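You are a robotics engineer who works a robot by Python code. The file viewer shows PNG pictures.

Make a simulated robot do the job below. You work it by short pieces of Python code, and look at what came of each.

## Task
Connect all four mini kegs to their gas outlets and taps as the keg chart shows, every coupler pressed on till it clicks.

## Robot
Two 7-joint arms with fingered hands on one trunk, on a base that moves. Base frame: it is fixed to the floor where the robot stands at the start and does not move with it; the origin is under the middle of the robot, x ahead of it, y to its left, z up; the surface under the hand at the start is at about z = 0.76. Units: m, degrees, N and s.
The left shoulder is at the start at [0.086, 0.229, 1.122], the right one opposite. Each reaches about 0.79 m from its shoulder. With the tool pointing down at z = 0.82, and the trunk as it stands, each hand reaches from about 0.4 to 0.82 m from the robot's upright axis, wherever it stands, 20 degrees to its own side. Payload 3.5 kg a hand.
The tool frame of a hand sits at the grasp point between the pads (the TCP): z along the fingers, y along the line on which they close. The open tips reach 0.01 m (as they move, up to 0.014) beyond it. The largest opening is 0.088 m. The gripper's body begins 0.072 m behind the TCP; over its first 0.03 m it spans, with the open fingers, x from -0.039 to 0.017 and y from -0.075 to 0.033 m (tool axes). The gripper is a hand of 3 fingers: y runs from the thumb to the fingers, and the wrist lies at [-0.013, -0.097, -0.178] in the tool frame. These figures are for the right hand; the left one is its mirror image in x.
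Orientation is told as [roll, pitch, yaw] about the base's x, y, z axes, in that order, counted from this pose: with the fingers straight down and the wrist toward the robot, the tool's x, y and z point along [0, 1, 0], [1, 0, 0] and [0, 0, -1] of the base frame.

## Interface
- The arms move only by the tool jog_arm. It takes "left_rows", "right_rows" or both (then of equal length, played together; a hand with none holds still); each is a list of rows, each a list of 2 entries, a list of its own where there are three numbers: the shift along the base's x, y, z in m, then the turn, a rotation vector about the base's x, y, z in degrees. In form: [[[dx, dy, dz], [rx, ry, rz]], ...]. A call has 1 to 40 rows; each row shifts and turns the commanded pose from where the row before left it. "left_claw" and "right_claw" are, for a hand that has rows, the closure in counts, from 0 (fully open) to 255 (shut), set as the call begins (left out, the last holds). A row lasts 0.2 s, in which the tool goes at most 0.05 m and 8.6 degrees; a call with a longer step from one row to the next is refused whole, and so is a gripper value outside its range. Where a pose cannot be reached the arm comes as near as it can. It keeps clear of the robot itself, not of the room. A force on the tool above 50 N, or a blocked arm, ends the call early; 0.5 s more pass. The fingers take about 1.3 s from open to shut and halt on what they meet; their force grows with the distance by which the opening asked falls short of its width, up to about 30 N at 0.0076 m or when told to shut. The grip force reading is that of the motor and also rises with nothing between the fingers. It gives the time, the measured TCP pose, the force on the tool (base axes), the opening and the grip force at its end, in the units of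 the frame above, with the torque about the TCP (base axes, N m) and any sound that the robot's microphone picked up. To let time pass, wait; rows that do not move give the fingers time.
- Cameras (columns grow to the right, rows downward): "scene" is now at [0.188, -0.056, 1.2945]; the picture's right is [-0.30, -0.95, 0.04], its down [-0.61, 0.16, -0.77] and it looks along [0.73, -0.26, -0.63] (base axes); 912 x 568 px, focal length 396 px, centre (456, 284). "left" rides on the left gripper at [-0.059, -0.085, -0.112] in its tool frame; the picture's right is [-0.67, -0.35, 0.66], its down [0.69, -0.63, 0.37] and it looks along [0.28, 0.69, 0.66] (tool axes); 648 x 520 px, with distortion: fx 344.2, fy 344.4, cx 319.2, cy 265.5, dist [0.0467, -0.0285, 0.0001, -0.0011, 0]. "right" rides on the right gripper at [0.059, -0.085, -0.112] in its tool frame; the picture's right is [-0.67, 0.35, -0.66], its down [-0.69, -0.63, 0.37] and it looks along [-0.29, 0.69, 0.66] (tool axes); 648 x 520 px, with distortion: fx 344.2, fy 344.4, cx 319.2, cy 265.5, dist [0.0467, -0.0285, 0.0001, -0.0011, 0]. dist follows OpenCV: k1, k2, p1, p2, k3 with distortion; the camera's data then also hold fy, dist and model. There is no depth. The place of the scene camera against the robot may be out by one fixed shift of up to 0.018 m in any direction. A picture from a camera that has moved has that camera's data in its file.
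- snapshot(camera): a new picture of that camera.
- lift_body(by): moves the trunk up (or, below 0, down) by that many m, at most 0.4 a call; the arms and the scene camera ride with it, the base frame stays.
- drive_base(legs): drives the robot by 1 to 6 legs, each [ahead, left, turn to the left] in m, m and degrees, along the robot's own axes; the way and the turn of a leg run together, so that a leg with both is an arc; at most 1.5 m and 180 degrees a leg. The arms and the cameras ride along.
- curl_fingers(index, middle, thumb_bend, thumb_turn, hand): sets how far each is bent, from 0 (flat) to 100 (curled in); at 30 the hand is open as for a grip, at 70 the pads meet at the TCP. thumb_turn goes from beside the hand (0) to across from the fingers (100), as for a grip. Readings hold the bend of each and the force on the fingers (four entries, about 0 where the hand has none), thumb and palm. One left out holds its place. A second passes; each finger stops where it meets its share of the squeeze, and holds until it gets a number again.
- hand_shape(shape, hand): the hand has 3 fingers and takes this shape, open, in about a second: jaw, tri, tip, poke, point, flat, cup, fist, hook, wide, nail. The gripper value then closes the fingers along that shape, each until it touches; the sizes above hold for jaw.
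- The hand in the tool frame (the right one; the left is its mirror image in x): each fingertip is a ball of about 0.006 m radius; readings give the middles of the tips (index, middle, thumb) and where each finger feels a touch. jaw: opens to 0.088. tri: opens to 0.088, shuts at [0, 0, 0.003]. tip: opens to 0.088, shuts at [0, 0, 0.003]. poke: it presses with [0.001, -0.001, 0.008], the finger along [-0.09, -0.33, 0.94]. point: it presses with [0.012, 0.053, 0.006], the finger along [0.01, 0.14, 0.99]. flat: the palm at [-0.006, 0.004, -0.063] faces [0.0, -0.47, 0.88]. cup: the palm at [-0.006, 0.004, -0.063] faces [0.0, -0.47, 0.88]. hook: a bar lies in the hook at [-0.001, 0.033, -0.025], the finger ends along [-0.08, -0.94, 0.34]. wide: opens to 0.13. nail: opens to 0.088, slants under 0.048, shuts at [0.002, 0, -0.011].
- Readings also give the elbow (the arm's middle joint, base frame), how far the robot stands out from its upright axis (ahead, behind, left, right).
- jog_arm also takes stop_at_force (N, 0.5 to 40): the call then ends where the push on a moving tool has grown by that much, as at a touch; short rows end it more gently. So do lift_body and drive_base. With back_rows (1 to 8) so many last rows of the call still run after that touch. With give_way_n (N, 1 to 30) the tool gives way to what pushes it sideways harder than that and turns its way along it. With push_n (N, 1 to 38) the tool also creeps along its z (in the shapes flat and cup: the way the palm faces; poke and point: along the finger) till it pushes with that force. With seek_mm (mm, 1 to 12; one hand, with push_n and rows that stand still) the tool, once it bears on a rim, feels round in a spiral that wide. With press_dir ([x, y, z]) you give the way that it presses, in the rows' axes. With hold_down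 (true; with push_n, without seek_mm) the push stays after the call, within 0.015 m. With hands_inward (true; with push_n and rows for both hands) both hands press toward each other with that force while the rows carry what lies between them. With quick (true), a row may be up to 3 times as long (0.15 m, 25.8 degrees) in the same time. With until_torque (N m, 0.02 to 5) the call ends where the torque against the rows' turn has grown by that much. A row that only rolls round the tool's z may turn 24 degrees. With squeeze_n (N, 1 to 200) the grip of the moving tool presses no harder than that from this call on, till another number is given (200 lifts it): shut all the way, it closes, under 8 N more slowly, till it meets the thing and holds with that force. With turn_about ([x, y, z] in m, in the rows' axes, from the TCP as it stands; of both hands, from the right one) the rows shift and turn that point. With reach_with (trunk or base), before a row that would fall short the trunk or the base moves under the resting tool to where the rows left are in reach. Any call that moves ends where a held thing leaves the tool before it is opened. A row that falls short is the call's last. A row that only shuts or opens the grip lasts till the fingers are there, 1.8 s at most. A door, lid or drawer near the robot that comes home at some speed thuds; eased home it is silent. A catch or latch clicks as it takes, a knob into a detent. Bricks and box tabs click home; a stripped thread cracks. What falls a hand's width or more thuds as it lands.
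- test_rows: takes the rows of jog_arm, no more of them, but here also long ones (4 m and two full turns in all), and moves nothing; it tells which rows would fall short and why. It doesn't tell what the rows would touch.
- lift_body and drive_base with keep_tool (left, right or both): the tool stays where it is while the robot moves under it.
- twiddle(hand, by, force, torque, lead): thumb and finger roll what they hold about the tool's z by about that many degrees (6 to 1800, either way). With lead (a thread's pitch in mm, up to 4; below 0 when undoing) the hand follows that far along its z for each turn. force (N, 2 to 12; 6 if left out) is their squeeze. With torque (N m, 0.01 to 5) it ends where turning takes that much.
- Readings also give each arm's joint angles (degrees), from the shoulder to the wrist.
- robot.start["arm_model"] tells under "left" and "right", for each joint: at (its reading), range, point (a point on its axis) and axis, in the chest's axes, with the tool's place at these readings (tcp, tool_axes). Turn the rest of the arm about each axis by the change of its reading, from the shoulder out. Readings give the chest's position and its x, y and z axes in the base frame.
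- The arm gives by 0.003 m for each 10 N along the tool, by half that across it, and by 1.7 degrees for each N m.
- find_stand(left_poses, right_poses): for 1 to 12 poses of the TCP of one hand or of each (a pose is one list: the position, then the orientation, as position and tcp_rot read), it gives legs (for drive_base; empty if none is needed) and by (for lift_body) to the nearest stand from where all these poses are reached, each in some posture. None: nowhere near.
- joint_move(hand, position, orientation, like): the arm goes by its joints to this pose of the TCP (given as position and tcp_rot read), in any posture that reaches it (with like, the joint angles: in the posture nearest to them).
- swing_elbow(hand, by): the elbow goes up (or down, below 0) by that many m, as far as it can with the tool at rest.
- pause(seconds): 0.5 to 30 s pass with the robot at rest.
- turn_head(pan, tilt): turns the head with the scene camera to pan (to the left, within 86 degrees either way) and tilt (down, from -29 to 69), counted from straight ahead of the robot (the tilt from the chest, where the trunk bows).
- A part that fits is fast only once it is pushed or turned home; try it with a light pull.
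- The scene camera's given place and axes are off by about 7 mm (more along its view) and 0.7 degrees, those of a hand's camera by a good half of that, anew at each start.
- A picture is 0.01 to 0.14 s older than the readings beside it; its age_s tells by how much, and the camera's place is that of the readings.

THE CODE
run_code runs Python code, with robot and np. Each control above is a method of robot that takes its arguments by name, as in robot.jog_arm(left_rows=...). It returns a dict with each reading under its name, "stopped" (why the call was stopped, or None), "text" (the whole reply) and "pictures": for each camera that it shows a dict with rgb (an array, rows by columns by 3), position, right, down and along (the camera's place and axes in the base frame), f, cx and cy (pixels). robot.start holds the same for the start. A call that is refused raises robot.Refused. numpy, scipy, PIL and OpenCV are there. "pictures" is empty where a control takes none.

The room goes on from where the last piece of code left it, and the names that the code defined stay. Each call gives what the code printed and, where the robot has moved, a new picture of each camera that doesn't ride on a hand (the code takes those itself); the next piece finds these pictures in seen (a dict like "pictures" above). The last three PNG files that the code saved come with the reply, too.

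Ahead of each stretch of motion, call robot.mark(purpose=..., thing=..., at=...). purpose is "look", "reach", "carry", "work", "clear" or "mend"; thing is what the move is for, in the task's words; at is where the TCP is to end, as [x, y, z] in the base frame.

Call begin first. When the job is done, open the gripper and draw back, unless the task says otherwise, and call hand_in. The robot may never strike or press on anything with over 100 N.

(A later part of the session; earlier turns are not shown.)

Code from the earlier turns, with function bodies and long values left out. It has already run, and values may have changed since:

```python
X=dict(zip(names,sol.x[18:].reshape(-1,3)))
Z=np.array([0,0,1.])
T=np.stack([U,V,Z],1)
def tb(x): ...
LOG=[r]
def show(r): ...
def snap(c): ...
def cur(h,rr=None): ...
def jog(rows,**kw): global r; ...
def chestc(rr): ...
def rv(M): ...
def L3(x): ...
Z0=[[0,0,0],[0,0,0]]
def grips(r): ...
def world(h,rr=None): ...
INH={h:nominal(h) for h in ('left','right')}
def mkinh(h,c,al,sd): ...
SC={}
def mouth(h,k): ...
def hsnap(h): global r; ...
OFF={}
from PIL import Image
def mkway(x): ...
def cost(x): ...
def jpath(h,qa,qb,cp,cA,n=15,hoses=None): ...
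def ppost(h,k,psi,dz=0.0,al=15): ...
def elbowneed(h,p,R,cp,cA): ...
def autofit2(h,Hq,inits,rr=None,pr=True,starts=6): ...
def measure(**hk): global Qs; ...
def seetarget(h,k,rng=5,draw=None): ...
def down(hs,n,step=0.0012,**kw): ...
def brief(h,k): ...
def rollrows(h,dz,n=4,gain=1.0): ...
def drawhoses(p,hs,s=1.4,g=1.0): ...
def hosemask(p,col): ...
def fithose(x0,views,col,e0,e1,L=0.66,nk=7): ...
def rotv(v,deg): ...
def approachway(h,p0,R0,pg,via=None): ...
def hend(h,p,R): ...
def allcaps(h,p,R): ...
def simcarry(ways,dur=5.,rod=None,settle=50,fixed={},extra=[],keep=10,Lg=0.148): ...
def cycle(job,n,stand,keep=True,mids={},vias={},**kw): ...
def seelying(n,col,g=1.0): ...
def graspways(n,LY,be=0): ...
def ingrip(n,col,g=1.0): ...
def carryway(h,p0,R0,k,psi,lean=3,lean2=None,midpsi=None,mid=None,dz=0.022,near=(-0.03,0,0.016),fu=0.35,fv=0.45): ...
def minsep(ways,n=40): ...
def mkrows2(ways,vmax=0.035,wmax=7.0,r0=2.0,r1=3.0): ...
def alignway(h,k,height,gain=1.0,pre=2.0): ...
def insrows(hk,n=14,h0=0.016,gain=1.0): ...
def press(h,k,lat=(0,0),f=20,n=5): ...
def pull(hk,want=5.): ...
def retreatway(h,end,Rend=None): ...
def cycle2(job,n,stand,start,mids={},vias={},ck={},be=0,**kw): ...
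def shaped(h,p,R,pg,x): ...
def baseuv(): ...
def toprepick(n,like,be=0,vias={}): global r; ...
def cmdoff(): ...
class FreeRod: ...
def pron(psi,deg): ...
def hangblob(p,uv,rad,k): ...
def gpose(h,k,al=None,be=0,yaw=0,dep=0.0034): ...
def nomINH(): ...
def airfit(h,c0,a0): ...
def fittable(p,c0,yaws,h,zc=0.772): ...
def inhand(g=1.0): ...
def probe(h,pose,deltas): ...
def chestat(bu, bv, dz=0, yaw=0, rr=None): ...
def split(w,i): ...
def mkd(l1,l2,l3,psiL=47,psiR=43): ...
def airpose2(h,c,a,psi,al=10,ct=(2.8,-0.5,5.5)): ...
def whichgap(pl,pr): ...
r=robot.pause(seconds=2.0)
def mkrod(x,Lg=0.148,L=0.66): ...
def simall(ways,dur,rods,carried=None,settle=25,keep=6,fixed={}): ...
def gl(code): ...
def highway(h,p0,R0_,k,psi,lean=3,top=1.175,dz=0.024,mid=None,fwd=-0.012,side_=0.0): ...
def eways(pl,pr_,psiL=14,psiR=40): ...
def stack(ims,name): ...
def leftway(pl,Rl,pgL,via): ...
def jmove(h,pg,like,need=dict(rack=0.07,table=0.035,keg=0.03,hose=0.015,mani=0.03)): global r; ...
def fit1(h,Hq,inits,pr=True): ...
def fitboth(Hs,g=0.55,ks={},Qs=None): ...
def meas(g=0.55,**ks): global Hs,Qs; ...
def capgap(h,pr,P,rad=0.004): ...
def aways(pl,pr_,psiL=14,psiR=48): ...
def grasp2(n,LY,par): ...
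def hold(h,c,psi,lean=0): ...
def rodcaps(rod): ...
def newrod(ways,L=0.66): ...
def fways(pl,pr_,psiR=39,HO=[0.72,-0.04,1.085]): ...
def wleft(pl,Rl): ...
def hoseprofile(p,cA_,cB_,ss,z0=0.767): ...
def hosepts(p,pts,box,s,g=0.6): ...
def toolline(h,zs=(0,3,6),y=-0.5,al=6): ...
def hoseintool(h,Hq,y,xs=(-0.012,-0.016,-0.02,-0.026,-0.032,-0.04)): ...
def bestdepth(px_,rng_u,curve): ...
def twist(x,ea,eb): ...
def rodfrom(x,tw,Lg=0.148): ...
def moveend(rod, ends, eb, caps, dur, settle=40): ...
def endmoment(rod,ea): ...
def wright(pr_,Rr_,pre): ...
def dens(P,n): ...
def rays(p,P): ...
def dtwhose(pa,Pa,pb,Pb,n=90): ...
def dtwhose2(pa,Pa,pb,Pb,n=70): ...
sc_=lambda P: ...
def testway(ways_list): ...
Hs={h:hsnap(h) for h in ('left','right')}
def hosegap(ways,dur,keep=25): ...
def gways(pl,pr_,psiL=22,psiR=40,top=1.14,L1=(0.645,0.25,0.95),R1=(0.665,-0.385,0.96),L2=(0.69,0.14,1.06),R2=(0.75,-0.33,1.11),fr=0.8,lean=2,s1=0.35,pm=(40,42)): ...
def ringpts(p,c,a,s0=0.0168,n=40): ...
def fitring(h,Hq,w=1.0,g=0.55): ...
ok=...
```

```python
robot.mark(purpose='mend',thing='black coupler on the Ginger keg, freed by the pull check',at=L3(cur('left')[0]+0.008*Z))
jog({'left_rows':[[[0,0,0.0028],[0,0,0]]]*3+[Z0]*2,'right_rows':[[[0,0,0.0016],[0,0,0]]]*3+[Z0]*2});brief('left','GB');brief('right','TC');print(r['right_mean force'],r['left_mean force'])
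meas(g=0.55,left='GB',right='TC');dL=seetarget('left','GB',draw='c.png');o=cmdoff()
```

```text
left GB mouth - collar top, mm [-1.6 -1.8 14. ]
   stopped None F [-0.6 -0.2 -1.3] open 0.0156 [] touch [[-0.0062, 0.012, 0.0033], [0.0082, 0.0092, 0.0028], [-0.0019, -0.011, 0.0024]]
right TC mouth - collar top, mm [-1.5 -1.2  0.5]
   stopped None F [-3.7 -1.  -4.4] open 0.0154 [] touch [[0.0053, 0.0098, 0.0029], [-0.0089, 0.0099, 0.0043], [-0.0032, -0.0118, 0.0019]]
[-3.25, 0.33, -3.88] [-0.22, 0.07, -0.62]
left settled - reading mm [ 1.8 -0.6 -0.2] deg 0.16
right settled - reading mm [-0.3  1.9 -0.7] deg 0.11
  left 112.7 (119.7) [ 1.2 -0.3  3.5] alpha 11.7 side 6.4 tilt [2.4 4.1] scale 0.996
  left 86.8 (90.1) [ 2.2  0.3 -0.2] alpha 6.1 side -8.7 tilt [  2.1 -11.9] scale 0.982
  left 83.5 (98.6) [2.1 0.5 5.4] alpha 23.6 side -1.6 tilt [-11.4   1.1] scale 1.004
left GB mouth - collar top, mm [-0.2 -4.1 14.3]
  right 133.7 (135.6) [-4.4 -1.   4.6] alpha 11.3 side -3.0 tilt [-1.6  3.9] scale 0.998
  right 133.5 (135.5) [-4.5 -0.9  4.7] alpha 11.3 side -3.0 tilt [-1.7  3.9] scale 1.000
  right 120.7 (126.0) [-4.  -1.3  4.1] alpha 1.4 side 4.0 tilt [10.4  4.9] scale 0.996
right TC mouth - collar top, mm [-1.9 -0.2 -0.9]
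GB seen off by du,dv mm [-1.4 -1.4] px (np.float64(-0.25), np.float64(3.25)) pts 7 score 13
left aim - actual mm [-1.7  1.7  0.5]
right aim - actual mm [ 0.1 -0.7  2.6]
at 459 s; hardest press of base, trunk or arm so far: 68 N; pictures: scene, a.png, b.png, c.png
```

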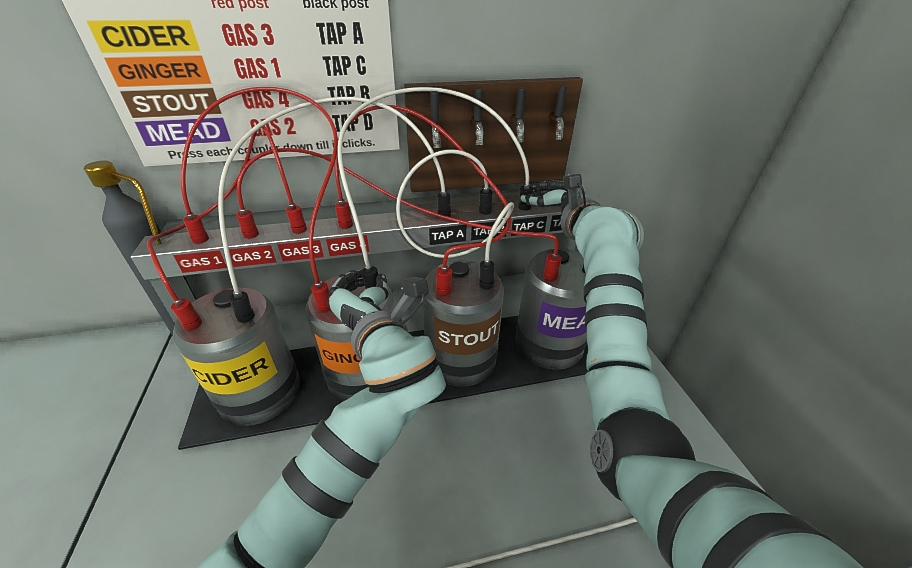

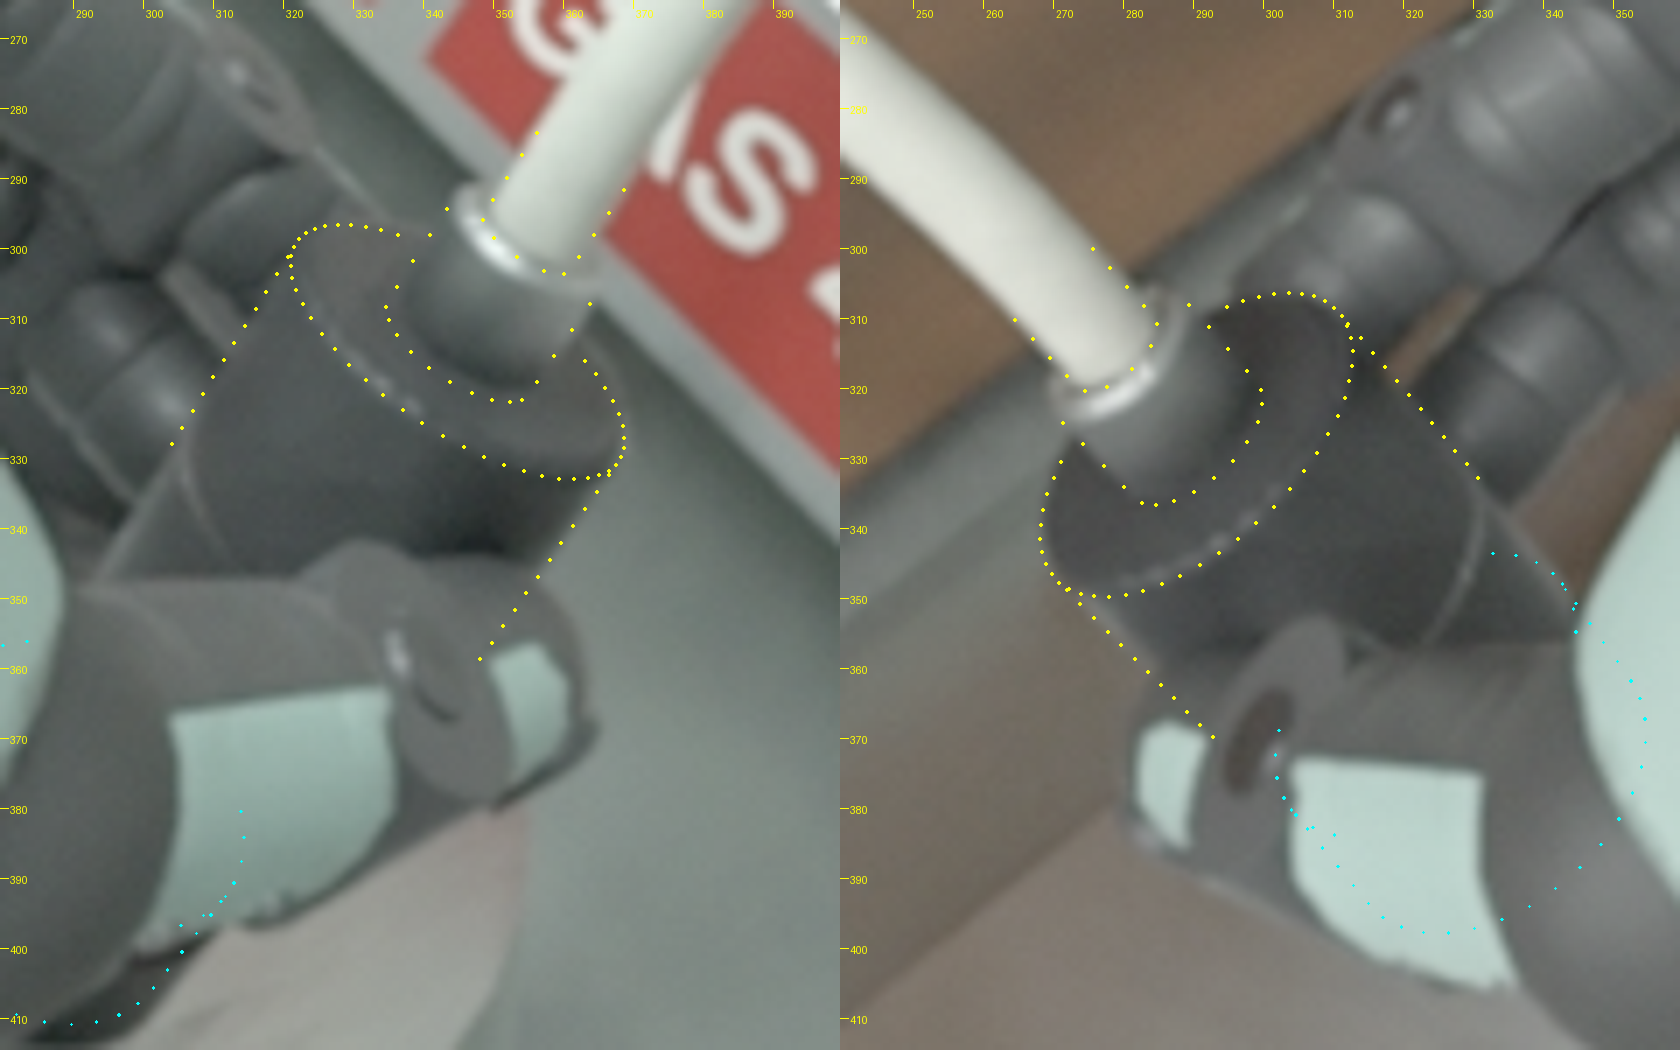

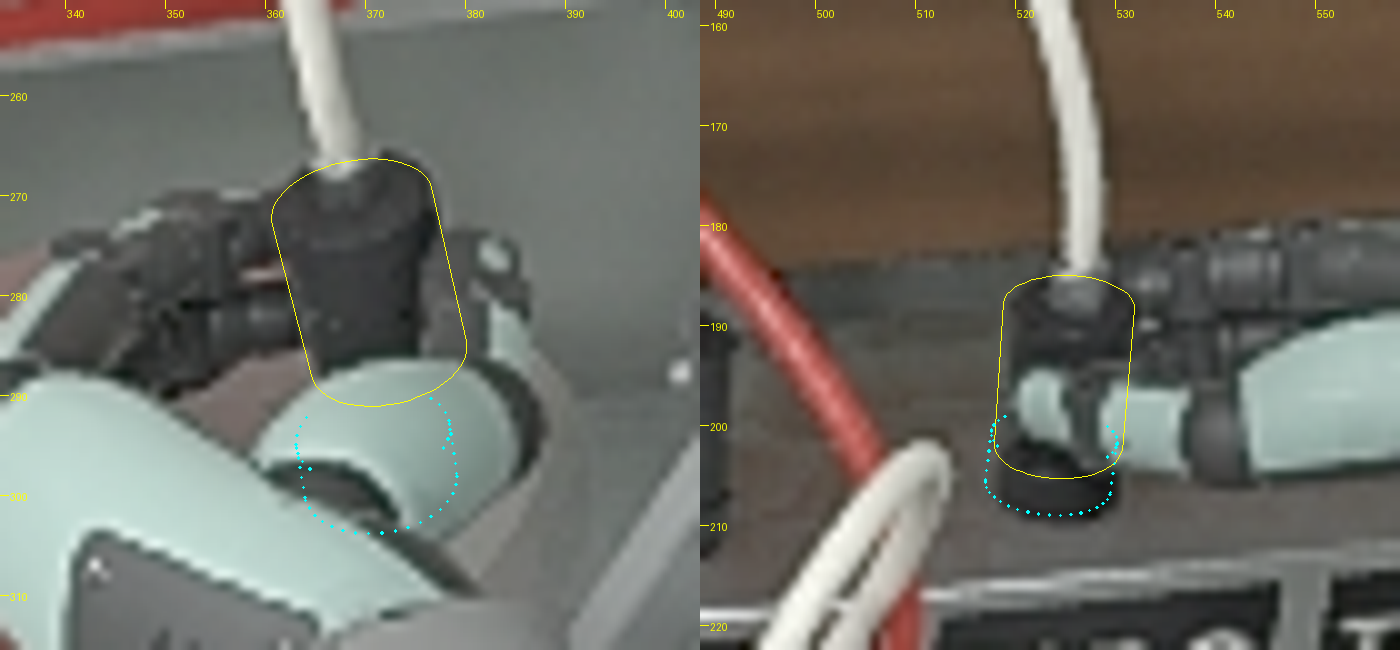

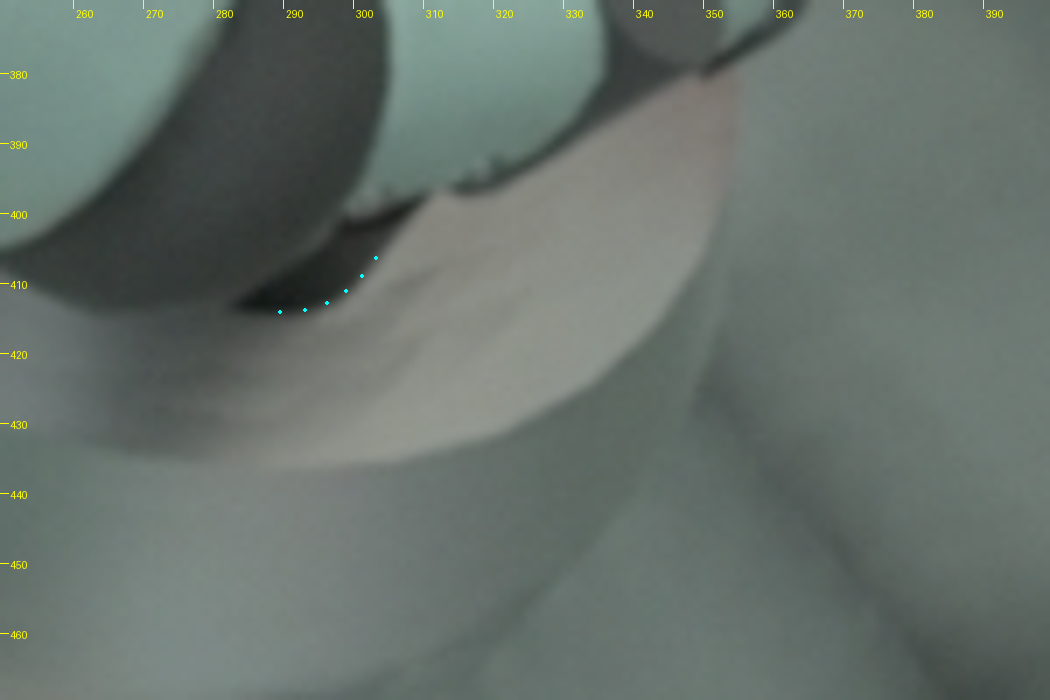

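```python
OFF['GB']=np.array([-0.0012,-0.0014])
w=alignway('left','GB',0.0145,0.6);d=w[1][1]-w[0][1];rt=np.degrees(rv(w[1][2]@w[0][2].T));print(tb(d)*1000,tb(rt))
rows={'left_rows':[[L3(d*.5),L3(rt*.5)]]*2+[[[0,0,-0.0005],[0,0,0]]]+[[[0,0,-0.0013],[0,0,0]]]*9}
t=robot.test_rows(left_rows=rows['left_rows']+[[[0,0,-0.012],[0,0,0]]]);print(t['text'][:200]);assert t['text'].startswith('every')
robot.mark(purpose='mend',thing='black coupler back onto the black post of the Ginger keg',at=L3(w[1][1]-0.0145*Z))
jog(rows,stop_at_force=7);brief('left','GB')
meas(g=0.55,left='GB')
```

```text
[-1.50863632  1.67535525  0.25290881] [ 3.58534061 -1.88200368 -0.01541795]
every row is in reach
left fingertips at the last pose, as now bent (base frame): [[0.785, -0.189, 0.979], [0.783, -0.187, 0.965], [0.766, -0.211, 0.974]]
left GB mouth - collar top, mm [-1.5 -0.6  1.5]
   stopped None F [0.6 0.4 5.6] open 0.0154 [] touch [[-0.0075, 0.0115, 0.0033], [0.0087, 0.0088, 0.004], [-0.0031, -0.012, 0.0022]]
left settled - reading mm [0.8 0.9 1.7] deg 0.09
  left 84.9 (93.0) [ 0.6 -0.3 -0.4] alpha 12.4 side -9.6 tilt [ -5.7 -13.9] scale 0.982
  left 84.3 (88.5) [ 1.8 -0.5 -0.3] alpha 1.1 side 1.1 tilt [ 8.7 -8.1] scale 0.994
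  left 84.2 (93.4) [ 0.5 -0.2 -0.4] alpha 13.1 side -10.1 tilt [ -6.4 -14.1] scale 0.976
left GB mouth - collar top, mm [-2.7  5.   5.1]
at 462 s; hardest press of base, trunk or arm so far: 68 N; pictures: scene, a.png, b.png
```

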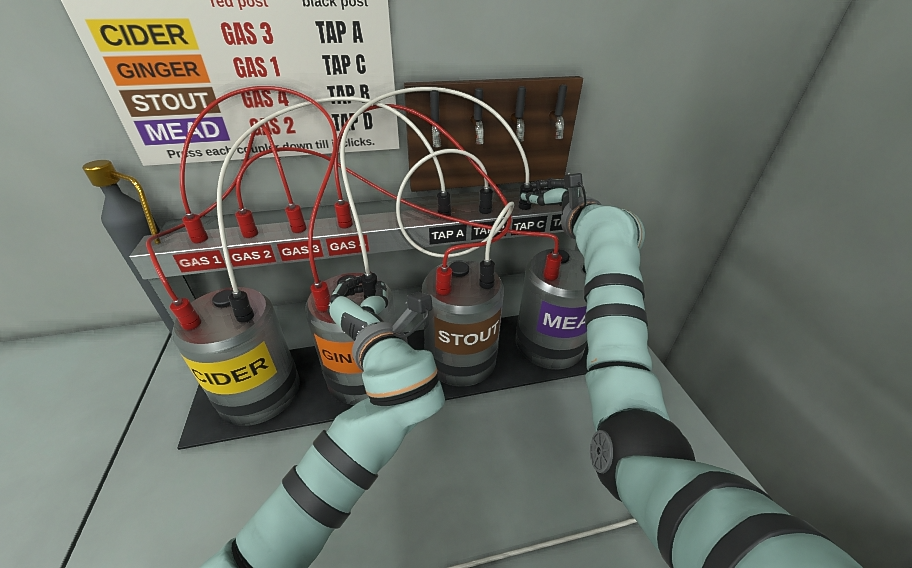

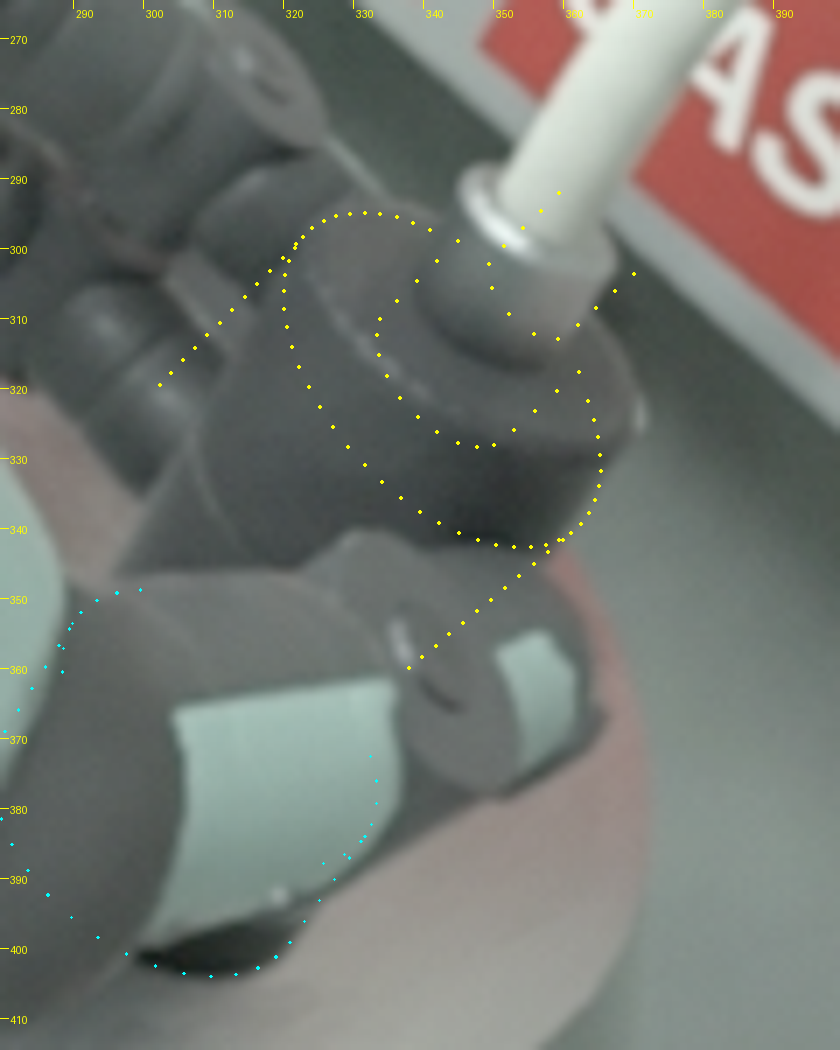

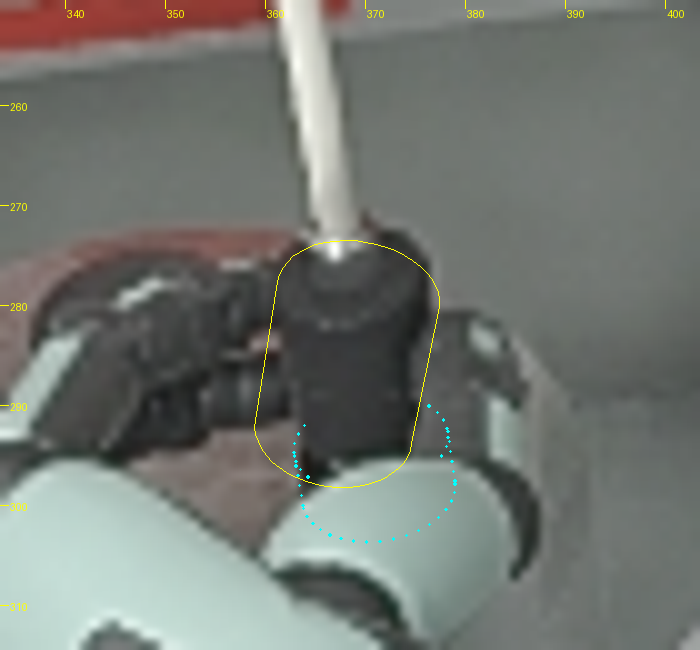

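```python
INH['left']=mkinh('left',[0,0,3.5],11,9)
(c_,a_),im=fitring('left',Hs['left']);im.save('a.png');INH['left']=(c_,a_);SC['left']=1.0
mouth('left','GB');print('tilt',np.round(np.degrees(tb(world('left')[1])[:2]),1));grips(r);o=cmdoff()
```

```text
left -135.7 [-0.8 -0.8  3.1 14.6  6.9] [122.9  13.5   0.3]
   left -135.4 [-0.7 -0.7  3.3 14.8  6.9] [122.8  13.5   0.5]
   left -135.1 [-0.7 -0.6  3.3 14.8  6.9] [122.4  13.7   0.5]
   left -132.2 [-0.7 -0.2  3.9 16.   6.4] [123.8  10.8   1.2]
   left -130.2 [-0.  -0.5  3.  11.8  6.9] [117.2  14.9   0.9]
left GB mouth - collar top, mm [-0.4 -0.8  5.2]
tilt [-1.8  2.1]
left open 0.0154 ff [14.5, 4.7, 0.1, 0.1, 19.1, 0.1] tips [[-0.0058, 0.0136, 0.004], [0.0087, 0.0134, 0.0028], [-0.0031, -0.0147, 0.0024]] touch [[-0.0075, 0.0115, 0.0033], [0.0087, 0.0088, 0.004], [-0.0031, -0.012, 0.0022]]
right open 0.0158 ff [11.5, 6.3, 0.0, 0.0, 18.3, 0.1] tips [[0.0059, 0.0123, 0.0038], [-0.0097, 0.0138, 0.0028], [-0.0012, -0.0163, 0.0022]] touch [[0.0061, 0.0101, 0.0032], [-0.0102, 0.0101, 0.0041], [-0.0014, -0.0118, 0.0021]]
left aim - actual mm [-1.6 -0.3 -0.5]
right aim - actual mm [-0.4 -0.7  1. ]
at 462 s; hardest press of base, trunk or arm so far: 68 N; pictures: scene, a.png
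```

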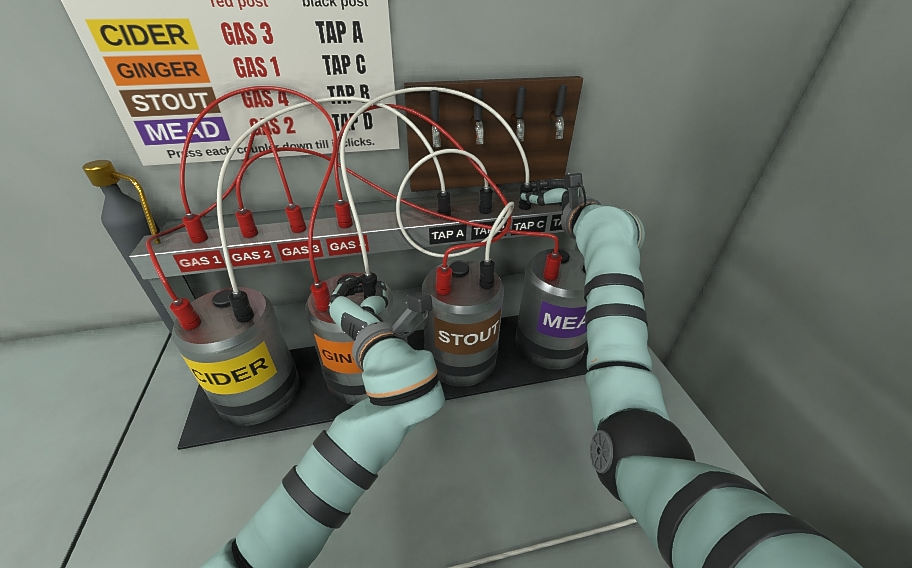

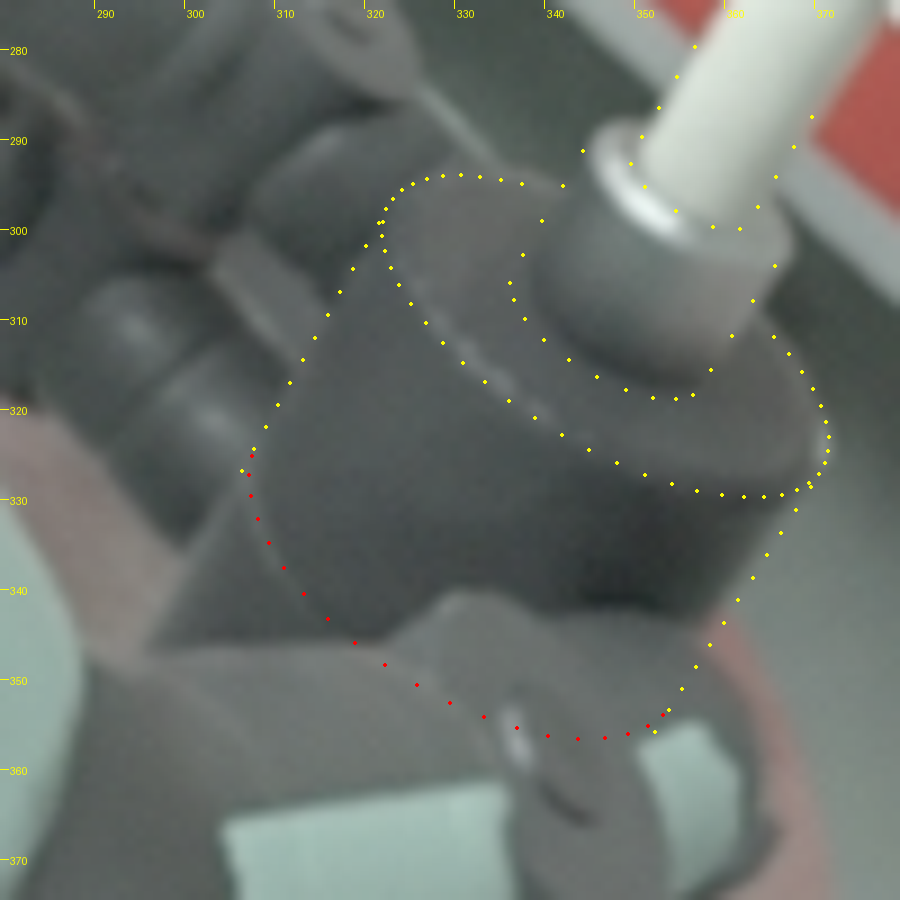

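```python
ok=press('left','GB',lat=(0.0003,0.0),f=22,n=8);print(ok);grips(r);print(r['left_mean force'],r['left_joint angles']);o=cmdoff()
```

```text
left GB mouth - collar top, mm [-1.8 -2.2 -4.9]
   stopped None F [ 2.1 -1.4 15.3] open 0.0157 ['heard: pop, snap'] touch [[-0.0071, 0.0126, 0.003], [0.0102, 0.0095, 0.0031], [-0.0045, -0.0109, 0.0022]]
True
left open 0.0157 ff [14.2, 6.5, 0.1, 0.1, 20.6, 0.0] tips [[-0.0069, 0.015, 0.0045], [0.0087, 0.0134, 0.0028], [-0.0049, -0.0149, 0.0018]] touch [[-0.0071, 0.0126, 0.003], [0.0102, 0.0095, 0.0031], [-0.0045, -0.0109, 0.0022]]
right open 0.0155 ff [12.5, 6.2, 0.1, 0.0, 18.7, 0.0] tips [[0.0059, 0.0131, 0.0028], [-0.009, 0.0144, 0.0026], [-0.0001, -0.0144, 0.0021]] touch [[0.0053, 0.0104, 0.0029], [-0.0088, 0.0108, 0.0039], [0.0013, -0.0117, 0.0027]]
[2.44, -1.09, 14.12] [47.6, -5.7, -33.0, 77.7, -33.1, -84.1, 170.9]
left aim - actual mm [ 0.1  1.7 -6. ]
right aim - actual mm [ 3.3  1.  -7.9]
at 464 s; hardest press of base, trunk or arm so far: 68 N; pictures: scene
```

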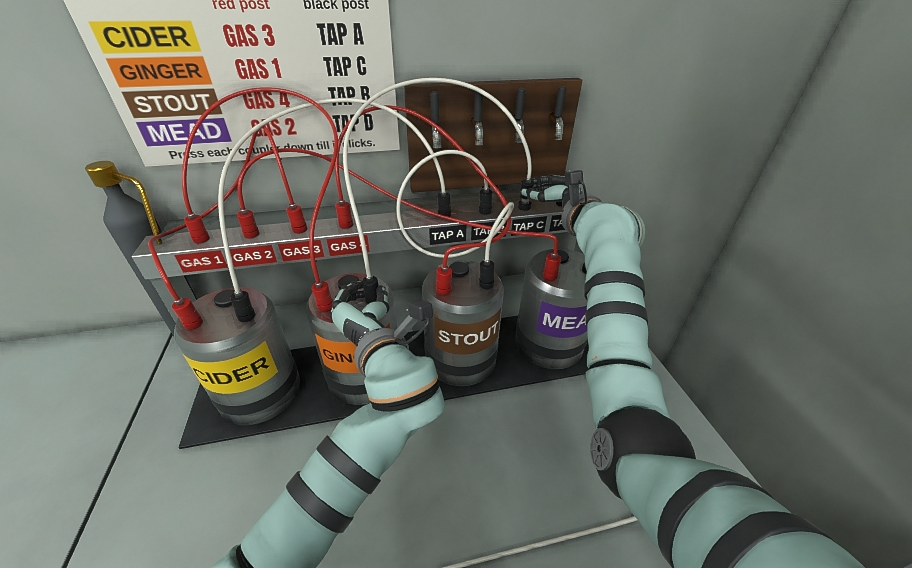

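```python
show(r);meas(g=0.55,right='TC');dR=seetarget('right','TC',draw='c.png')
print([ (x['t'],x['chest position']) for x in LOG[-9:]])
```

```text
t 464.1 stopped None
left uvz [0.7968 0.046  0.9755] rot [-78.3, -5.8, 51.3] F [ 2.1 -1.4 15.3] open 0.0157 grip 19.5 elbow [0.395 0.245 0.926] q [47.6, -5.7, -33.0, 77.7, -33.1, -84.1, 170.9]
right uvz [ 0.9361 -0.2475  1.05  ] rot [78.0, -2.0, -67.2] F [ 0.5 -0.2 -0.8] open 0.0155 grip 19.8 elbow [ 0.463 -0.182  0.991] q [59.9, 12.1, 33.3, 64.6, 35.5, -45.4, 58.4]
   left joints allow a turn about the tool's z of: [240.0, -10.0]
   trunk travel left (down, up): [-0.228, 0.226]
   robot x, y, heading: [0.1597, 0.0372, -17.5]
   stands out: [0.817, 0.257, 0.292, 0.426]
   chest position: [0.1841, 0.0081, 1.1523]
   heard: pop, snap
   hardest press of base, trunk or arm so far: 68 N
   stops so far: 3
right settled - reading mm [ 1.3  2.4 -0.9] deg 0.18
  right 133.7 (138.5) [-1.6 -0.2  4.9] alpha 15.8 side -1.0 tilt [-4.9 -0.3] scale 0.982
  right 133.3 (138.3) [-1.6 -0.3  4.8] alpha 15.9 side -1.1 tilt [-5.  -0.3] scale 0.982
  right 133.3 (138.3) [-1.6 -0.4  4.8] alpha 15.8 side -1.1 tilt [-5.  -0.3] scale 0.982
right TC mouth - collar top, mm [-1.9  1.3 11.5]
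TC seen off by du,dv mm [-2.9  0.7] px (np.float64(1.25), np.float64(4.25)) pts 8 score 10
[(445.3, [0.1855, 0.008, 1.1529]), (448.9, [0.1848, 0.0084, 1.1527]), (451.5, [0.1843, 0.0083, 1.1528]), (453.6, [0.183, 0.0096, 1.1534]), (455.8, [0.1826, 0.01, 1.1534]), (457.4, [0.1848, 0.0071, 1.1524]), (458.6, [0.1848, 0.007, 1.1528]), (461.9, [0.1866, 0.0058, 1.1523]), (464.1, [0.1841, 0.0081, 1.1523])]
at 464 s; hardest press of base, trunk or arm so far: 68 N; pictures: a.png, b.png, c.png
```

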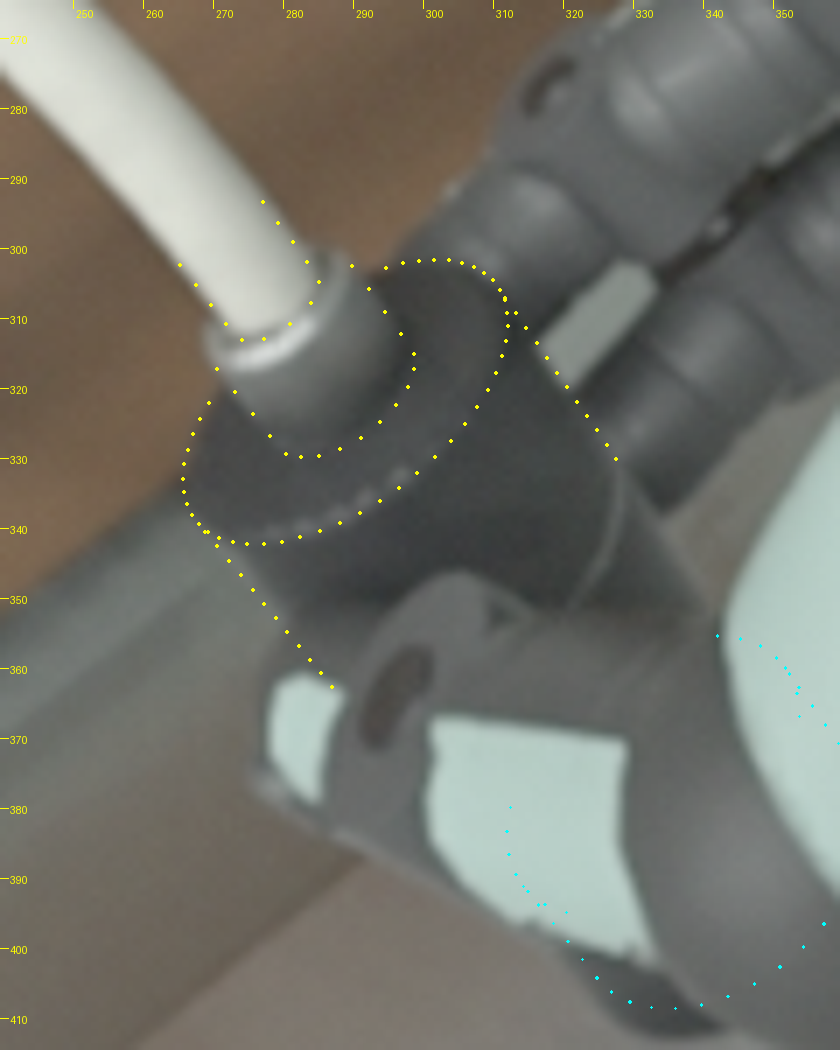

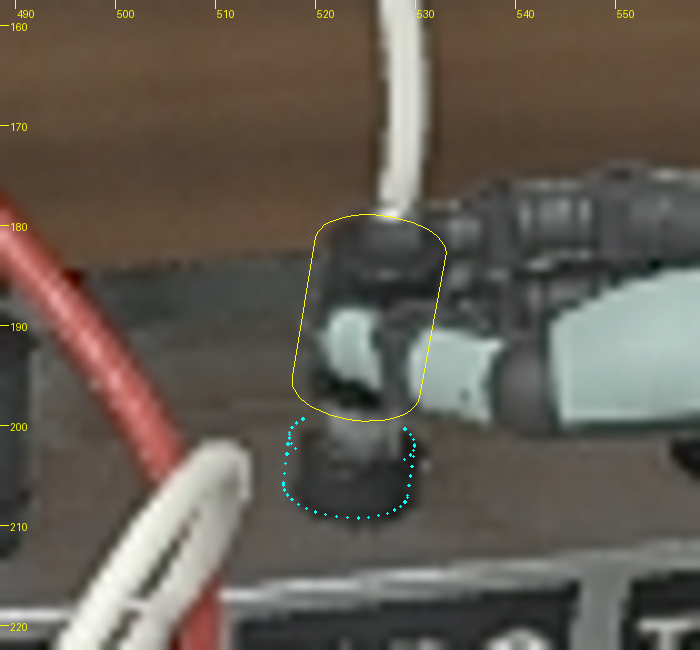

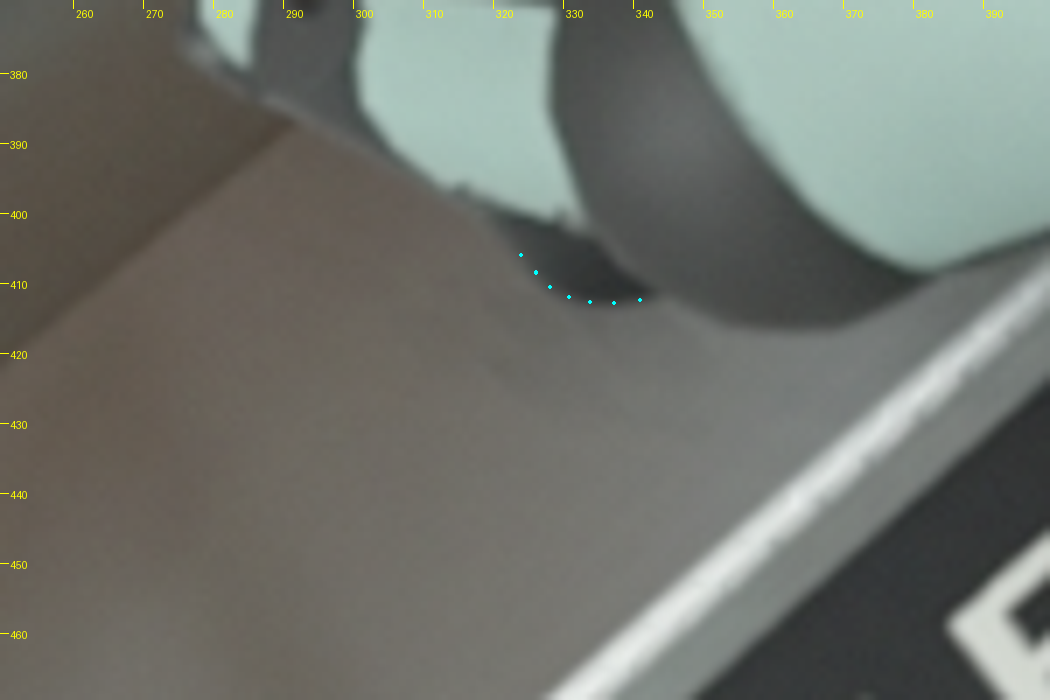

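```python
robot.mark(purpose='mend',thing='black coupler of TAP C, lifted clear; light pull on the Ginger coupler',at=L3(cur('right')[0]+0.005*Z))
dr=T@np.array([-0.0035,-0.0005,0.015])
jog({'left_rows':[[[0,0,0.0115/4],[0,0,0]]]*4+[Z0]*2,'right_rows':[[L3(dr*a),[0,0,0]] for a in (.35,.3,.2,.15)]+[Z0]*2});brief('left','GB');brief('right','TC');print(r['left_mean force'],r['right_mean force']);o=cmdoff()
Hl_=hsnap('left');(c_,a_),im=fitring('left',Hl_);im.save('a.png');INH['left']=(c_,a_);mouth('left','GB')
```

```text
left GB mouth - collar top, mm [-1.2 -2.2  0.6]
   stopped None F [ 0.5 -2.3 -3.4] open 0.0155 [] touch [[-0.0061, 0.0095, 0.0029], [0.0095, 0.01, 0.0024], [0.0009, -0.012, 0.0025]]
right TC mouth - collar top, mm [-4.2 -0.7 19.4]
   stopped None F [-0.2 -0.6  0.2] open 0.0163 [] touch [[0.0061, 0.0112, 0.0029], [-0.0089, 0.0112, 0.0037], [0.0011, -0.0109, 0.0026]]
[-0.82, -2.72, -3.06] [-0.2, 0.0, -0.49]
left aim - actual mm [-0.8  1.3  0.7]
right aim - actual mm [ 0.9 -0.  -0.3]
left settled - reading mm [ 0.3  1.4 -0.3] deg 0.08
   left -143.4 [-0.1 -0.8  2.5 12.6  0.2] [128.6  15.8   0.5]
   left -143.4 [-0.1 -0.8  2.5 12.6  0.2] [128.6  15.8   0.5]
   left -143.4 [-0.  -0.8  2.6 12.5  0.2] [128.6  15.8   0.5]
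   left -143.4 [-0.1 -0.9  2.5 12.6  0.2] [128.5  15.8   0.4]
   left -143.4 [-0.1 -0.8  2.5 12.5  0.3] [128.6  15.8   0.5]
left GB mouth - collar top, mm [-1.4  1.2 -0.3]
at 467 s; hardest press of base, trunk or arm so far: 68 N; pictures: scene, a.png
```

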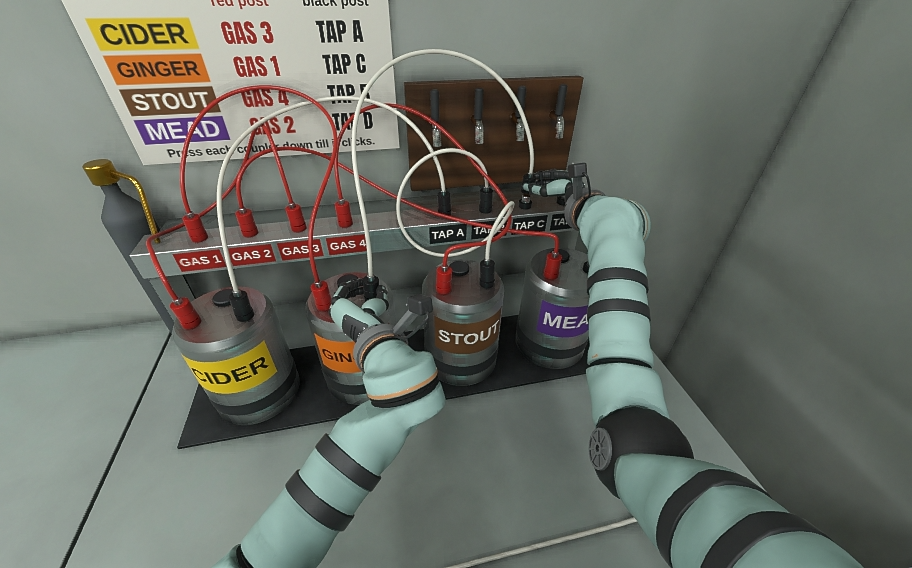

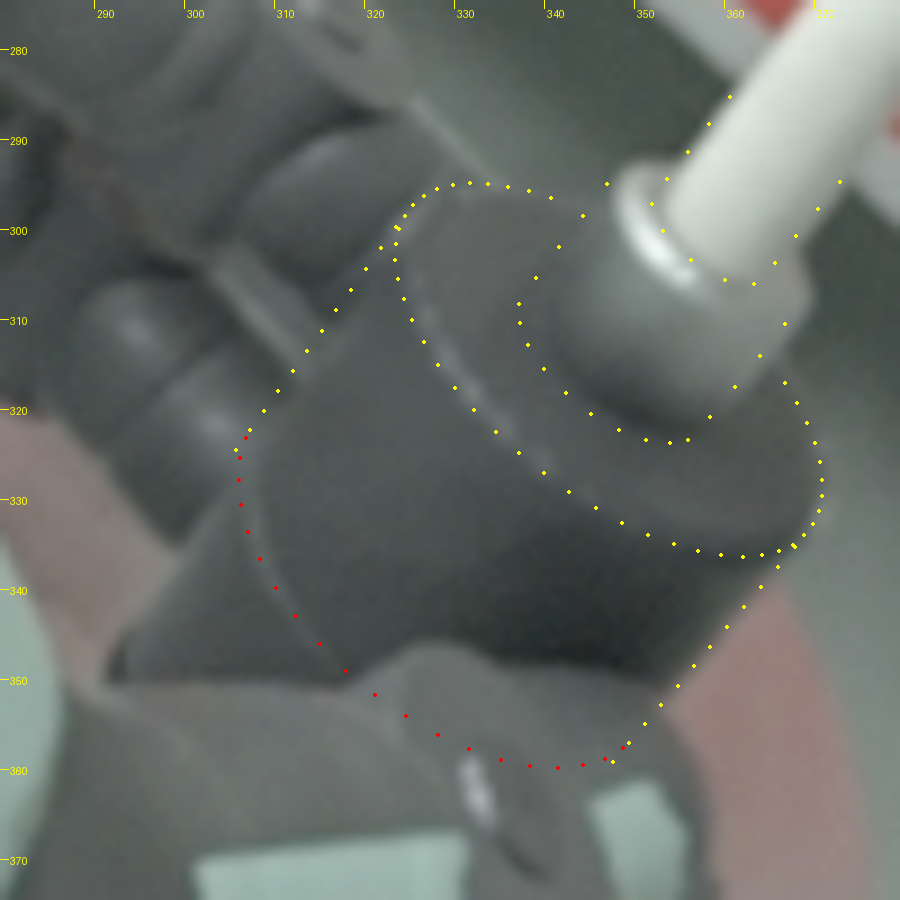

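```python
robot.mark(purpose='work',thing='light pull on the Ginger keg coupler',at=L3(cur('left')[0]))
jog({'left_rows':[[L3(T@np.array([0,-0.0004,0.0015])),[0,0,0]]]+[Z0]*3});brief('left','GB');print(r['left_mean force'])
# plan the left hand's retreat and its way to the last line
cp,cA=chestc(r);print(tb(X['L2']),tb(X['R2']),tb(X['H6']))
Qs=snap('scene');Image.fromarray(Qs['rgb']).resize((1824,1136),Image.LANCZOS).save('a.png')
```

```text
left GB mouth - collar top, mm [-1.7  0.1  0.3]
   stopped None F [-0.1 -3.  -4.8] open 0.0154 [] touch [[-0.006, 0.0098, 0.0028], [0.0077, 0.0102, 0.0028], [-0.0009, -0.012, 0.0015]]
[-1.21, -2.87, -5.54]
[0.49180734 0.36158813 0.77198642] [ 0.49352708 -0.34026634  0.77197114] [0.63693254 0.34348748 0.7706    ]
at 468 s; hardest press of base, trunk or arm so far: 68 N; pictures: scene, a.png
```

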